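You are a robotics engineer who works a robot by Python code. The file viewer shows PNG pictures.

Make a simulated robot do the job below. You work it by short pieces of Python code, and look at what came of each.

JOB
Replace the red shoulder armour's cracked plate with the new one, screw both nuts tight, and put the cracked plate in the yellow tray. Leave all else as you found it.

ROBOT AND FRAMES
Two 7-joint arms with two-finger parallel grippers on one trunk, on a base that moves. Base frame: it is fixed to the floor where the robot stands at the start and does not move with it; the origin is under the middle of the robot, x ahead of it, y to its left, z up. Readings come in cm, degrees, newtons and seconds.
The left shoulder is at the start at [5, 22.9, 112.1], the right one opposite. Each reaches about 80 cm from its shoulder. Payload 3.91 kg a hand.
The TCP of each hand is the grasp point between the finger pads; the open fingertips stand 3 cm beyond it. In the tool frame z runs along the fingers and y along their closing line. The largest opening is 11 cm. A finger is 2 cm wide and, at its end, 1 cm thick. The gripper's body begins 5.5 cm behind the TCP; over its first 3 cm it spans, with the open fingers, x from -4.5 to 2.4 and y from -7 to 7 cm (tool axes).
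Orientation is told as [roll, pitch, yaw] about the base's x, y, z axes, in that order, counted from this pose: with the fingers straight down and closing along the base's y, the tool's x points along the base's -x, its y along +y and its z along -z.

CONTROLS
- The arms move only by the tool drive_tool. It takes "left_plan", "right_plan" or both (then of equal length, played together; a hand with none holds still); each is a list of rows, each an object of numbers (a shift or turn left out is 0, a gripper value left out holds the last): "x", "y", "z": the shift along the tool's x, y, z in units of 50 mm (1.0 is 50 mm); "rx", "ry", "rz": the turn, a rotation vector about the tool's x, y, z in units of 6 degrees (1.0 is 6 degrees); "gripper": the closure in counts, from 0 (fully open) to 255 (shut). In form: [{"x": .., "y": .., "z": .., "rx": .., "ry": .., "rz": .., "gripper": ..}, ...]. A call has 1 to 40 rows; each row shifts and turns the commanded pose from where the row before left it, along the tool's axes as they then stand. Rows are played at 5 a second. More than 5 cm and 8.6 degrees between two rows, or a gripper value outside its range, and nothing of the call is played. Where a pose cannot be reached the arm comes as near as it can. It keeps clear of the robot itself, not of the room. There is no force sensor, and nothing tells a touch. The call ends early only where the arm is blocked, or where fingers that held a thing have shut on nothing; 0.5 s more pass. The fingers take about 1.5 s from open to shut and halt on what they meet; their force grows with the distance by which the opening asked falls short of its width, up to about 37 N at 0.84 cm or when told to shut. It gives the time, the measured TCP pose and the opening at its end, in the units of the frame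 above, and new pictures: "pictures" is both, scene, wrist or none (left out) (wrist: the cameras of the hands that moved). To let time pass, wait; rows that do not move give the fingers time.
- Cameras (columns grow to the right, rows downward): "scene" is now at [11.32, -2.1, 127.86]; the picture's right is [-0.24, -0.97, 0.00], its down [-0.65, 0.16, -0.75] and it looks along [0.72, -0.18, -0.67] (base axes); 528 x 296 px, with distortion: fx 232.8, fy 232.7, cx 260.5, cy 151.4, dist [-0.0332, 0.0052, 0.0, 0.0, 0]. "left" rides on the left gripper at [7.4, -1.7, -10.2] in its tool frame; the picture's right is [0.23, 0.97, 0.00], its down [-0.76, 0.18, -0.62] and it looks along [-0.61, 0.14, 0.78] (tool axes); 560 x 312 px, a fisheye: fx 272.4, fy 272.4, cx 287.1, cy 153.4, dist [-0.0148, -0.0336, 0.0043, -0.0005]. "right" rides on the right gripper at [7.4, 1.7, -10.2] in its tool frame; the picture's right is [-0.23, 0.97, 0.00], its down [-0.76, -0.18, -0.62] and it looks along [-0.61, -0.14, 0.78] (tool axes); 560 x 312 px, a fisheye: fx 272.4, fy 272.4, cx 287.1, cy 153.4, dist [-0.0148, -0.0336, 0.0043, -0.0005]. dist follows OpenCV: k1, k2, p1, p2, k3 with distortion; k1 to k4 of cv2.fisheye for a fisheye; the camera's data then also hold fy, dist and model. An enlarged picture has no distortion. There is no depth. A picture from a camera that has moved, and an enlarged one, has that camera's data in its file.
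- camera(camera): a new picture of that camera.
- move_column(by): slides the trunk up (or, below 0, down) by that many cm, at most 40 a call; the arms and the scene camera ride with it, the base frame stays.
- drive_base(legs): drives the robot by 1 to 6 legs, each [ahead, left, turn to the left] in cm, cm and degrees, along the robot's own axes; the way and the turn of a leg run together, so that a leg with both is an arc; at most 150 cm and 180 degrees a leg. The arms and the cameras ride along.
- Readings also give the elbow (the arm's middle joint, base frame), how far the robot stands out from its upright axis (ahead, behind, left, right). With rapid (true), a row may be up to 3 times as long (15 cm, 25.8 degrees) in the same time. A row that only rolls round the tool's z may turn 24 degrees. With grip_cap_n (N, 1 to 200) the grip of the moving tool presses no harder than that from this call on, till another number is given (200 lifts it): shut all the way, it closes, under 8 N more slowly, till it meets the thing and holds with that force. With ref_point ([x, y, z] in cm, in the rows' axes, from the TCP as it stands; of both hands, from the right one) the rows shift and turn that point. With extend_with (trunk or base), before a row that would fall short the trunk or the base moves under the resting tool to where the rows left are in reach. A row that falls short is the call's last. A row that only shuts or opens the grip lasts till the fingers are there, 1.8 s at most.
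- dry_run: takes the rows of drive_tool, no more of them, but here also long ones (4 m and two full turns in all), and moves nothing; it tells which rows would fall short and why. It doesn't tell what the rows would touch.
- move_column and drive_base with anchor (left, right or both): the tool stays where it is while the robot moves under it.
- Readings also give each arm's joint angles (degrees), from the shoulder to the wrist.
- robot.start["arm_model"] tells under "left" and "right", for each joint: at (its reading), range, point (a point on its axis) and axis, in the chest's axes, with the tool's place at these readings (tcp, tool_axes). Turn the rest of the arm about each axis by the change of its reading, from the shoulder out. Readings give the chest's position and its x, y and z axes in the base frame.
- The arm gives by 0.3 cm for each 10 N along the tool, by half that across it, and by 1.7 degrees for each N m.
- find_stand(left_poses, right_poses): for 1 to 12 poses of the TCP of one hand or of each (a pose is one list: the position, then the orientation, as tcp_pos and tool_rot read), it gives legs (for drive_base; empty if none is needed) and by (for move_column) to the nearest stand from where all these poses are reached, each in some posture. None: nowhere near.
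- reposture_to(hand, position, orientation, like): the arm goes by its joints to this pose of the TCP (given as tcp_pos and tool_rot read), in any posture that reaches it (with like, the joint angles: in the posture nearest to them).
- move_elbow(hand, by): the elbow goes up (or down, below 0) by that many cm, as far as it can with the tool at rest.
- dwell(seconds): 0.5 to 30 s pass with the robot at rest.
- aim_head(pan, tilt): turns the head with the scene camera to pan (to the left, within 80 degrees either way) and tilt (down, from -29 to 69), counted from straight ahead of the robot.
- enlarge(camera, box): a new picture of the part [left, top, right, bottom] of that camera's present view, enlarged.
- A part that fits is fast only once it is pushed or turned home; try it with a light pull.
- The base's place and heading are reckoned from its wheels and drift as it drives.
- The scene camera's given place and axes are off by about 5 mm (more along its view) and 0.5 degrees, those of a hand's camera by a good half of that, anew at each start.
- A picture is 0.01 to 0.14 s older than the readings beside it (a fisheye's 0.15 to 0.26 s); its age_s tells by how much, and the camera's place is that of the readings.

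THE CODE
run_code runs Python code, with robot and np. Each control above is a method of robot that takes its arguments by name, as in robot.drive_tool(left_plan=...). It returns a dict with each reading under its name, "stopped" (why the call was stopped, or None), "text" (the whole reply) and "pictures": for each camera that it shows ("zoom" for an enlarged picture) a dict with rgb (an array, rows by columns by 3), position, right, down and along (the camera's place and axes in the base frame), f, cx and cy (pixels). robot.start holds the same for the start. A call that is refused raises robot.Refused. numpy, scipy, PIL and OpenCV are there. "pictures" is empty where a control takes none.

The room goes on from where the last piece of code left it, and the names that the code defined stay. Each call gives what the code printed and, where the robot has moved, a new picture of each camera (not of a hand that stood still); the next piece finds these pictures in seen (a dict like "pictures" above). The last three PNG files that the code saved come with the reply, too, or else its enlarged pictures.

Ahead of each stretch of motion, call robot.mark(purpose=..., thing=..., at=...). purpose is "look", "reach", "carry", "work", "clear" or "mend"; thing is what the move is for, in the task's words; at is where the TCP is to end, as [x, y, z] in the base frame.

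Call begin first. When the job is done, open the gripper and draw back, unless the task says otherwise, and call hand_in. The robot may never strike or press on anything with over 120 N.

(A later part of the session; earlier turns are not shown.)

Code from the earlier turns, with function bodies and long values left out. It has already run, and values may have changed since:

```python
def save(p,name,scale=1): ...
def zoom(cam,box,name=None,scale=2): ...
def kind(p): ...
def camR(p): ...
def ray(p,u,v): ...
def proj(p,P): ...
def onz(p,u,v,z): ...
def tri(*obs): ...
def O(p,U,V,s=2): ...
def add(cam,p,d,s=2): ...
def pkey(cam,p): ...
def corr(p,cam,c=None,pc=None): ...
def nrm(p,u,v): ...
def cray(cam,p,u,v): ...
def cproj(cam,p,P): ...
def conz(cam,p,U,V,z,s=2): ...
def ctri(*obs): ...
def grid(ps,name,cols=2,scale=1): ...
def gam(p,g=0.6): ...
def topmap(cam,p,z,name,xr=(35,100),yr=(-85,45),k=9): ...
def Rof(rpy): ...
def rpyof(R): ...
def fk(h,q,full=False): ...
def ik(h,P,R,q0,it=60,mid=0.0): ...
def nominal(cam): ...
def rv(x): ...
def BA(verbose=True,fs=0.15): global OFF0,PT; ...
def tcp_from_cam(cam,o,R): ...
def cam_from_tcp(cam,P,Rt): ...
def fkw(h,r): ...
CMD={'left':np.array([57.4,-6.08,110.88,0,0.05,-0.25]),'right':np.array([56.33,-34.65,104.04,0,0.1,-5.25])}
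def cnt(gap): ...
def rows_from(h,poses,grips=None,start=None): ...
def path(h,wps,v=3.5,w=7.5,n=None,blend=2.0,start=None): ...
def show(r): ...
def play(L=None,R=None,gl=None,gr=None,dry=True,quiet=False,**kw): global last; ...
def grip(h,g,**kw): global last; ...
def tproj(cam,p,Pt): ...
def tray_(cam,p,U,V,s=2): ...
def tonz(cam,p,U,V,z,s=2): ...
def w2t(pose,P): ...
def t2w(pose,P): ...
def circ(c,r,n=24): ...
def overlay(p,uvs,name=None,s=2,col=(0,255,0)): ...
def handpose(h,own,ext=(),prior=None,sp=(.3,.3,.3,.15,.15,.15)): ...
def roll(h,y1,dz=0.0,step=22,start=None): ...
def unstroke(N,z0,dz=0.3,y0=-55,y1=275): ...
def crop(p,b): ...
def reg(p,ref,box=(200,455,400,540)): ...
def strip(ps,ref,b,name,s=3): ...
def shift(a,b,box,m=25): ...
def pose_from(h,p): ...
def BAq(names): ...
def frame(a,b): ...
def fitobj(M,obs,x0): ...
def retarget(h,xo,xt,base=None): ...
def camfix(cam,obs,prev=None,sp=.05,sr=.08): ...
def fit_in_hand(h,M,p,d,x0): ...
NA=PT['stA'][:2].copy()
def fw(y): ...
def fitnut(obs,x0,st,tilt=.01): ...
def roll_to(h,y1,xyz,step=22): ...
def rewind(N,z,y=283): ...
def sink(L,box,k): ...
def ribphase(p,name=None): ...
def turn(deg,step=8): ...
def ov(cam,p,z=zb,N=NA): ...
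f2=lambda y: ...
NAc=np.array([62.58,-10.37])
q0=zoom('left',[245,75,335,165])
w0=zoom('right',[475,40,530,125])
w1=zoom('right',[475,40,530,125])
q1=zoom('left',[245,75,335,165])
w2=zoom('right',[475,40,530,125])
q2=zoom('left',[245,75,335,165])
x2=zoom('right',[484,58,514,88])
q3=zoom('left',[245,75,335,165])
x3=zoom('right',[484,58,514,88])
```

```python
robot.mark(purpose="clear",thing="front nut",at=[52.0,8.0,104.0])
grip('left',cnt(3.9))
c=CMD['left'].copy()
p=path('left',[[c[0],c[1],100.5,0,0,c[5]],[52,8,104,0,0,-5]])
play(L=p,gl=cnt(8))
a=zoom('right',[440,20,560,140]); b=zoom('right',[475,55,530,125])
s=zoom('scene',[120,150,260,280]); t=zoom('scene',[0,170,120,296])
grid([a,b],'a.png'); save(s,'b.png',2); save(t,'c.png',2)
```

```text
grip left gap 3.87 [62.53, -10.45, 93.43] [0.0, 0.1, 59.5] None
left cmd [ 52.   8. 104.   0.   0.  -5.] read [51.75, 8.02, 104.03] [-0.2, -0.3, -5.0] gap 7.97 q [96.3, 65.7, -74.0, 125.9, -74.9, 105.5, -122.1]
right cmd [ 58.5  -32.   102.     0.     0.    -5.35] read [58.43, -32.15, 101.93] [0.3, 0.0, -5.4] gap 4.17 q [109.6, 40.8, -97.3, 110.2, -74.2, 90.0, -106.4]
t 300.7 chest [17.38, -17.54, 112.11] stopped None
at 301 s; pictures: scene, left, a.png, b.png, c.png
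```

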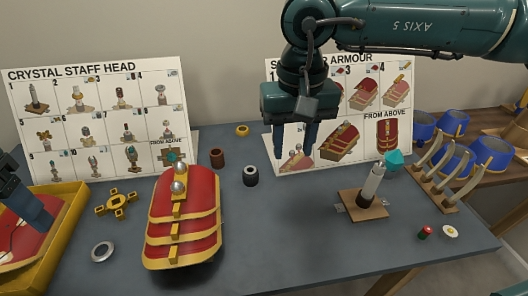

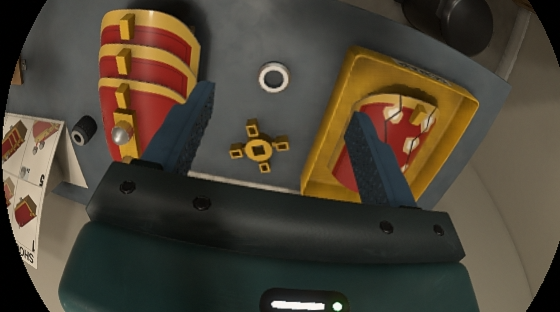

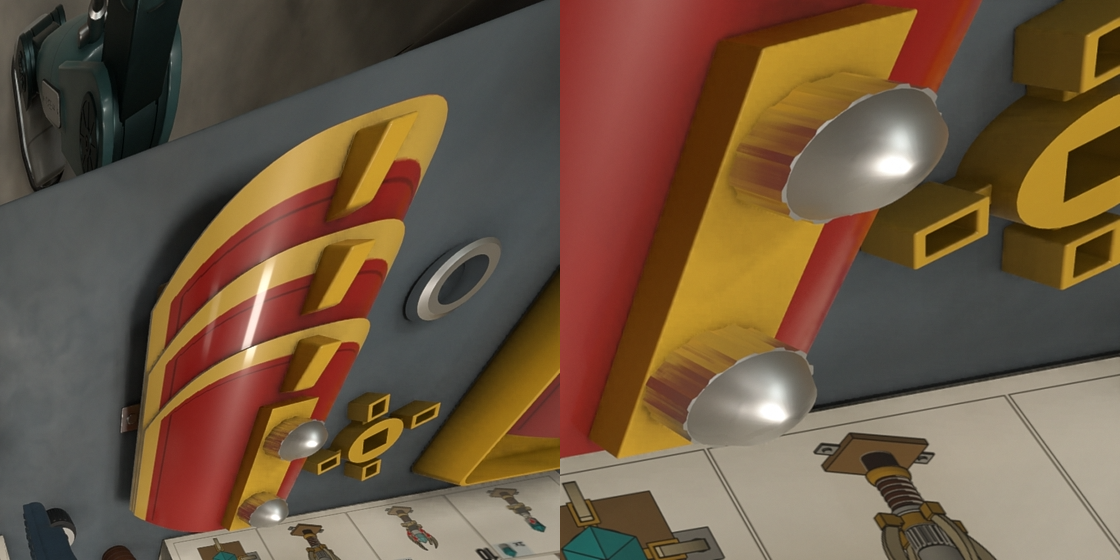

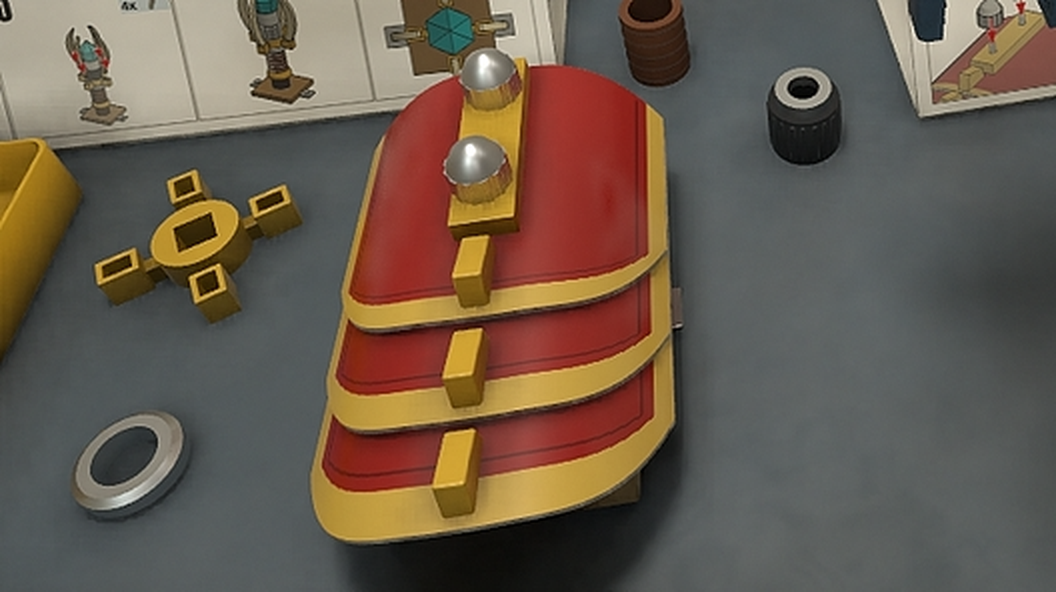

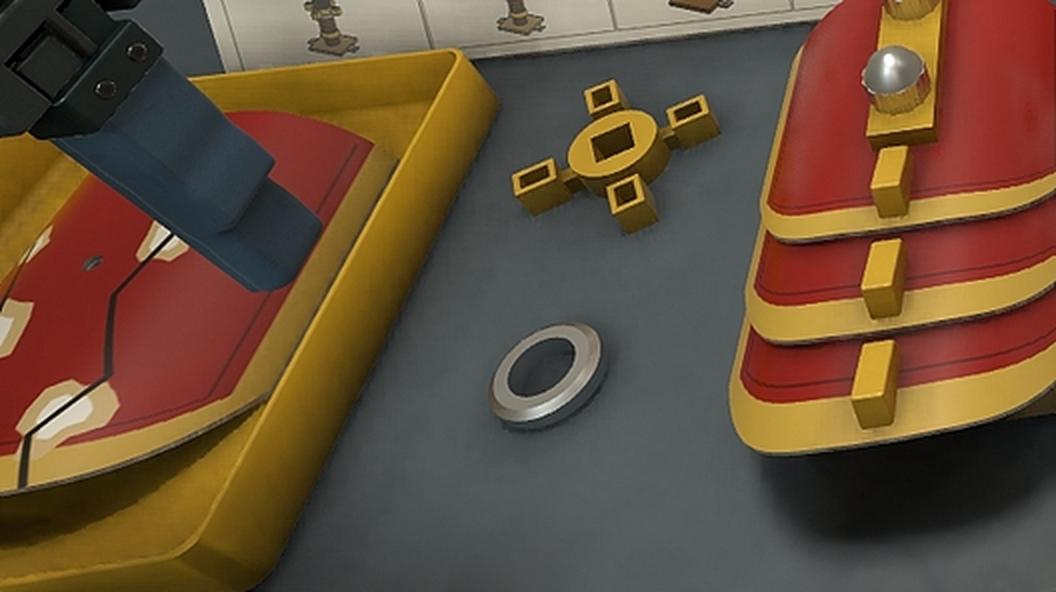

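```python
rF=zoom('right',[472,55,522,105]); save(ov('right',rF,90.22),'a.png')
lF=zoom('left',[290,30,500,215]); l3=zoom('left',[85,5,215,175]); grid([l3,lF],'b.png')
save(robot.start['pictures']['scene'],'c.png',2)
```

```text
at 301 s; pictures: a.png, b.png, c.png
```

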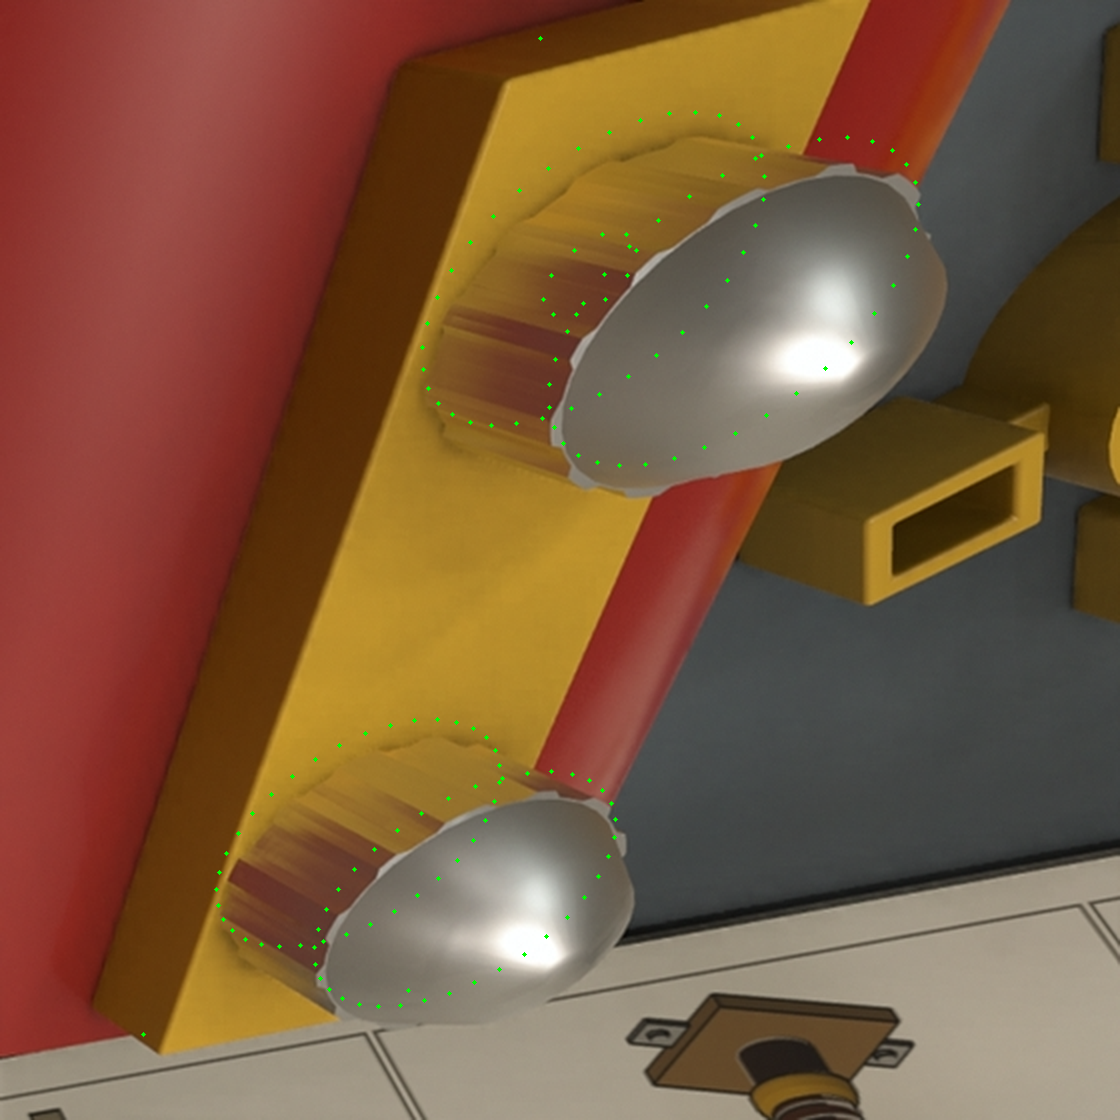

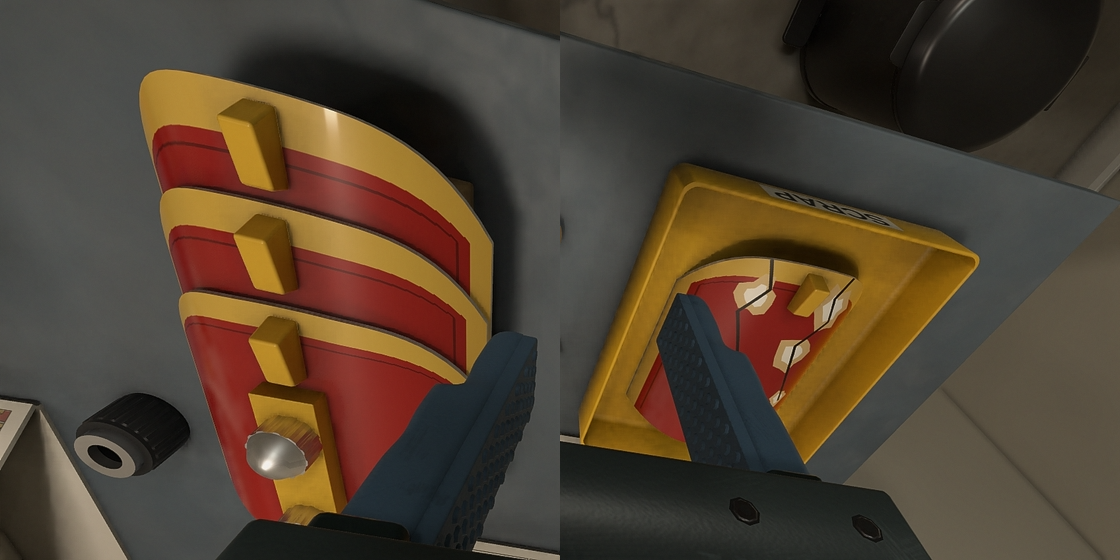

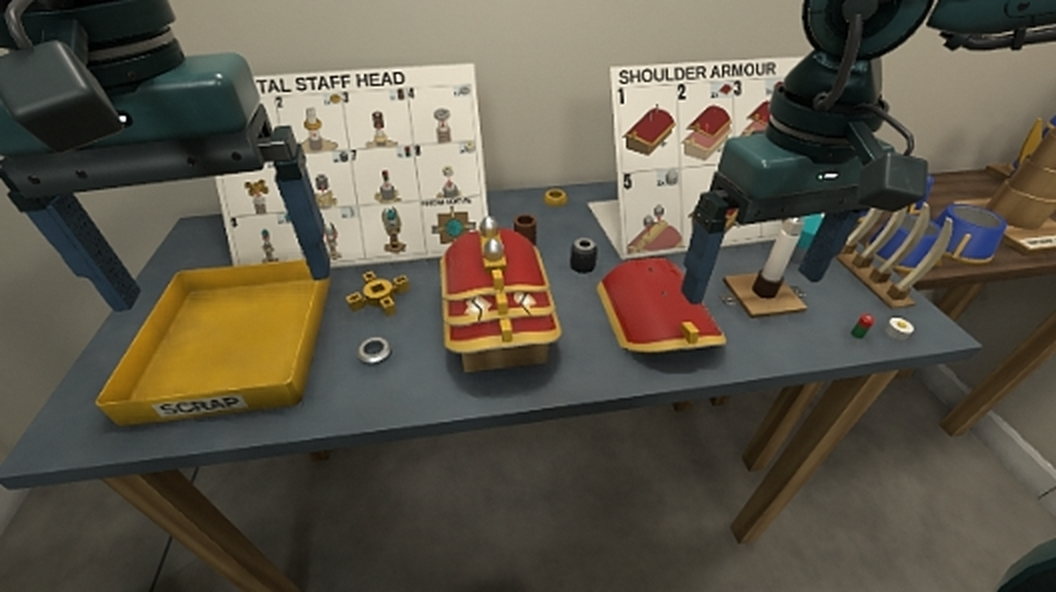

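Request:
hand_in()

```text
Handed in.
```

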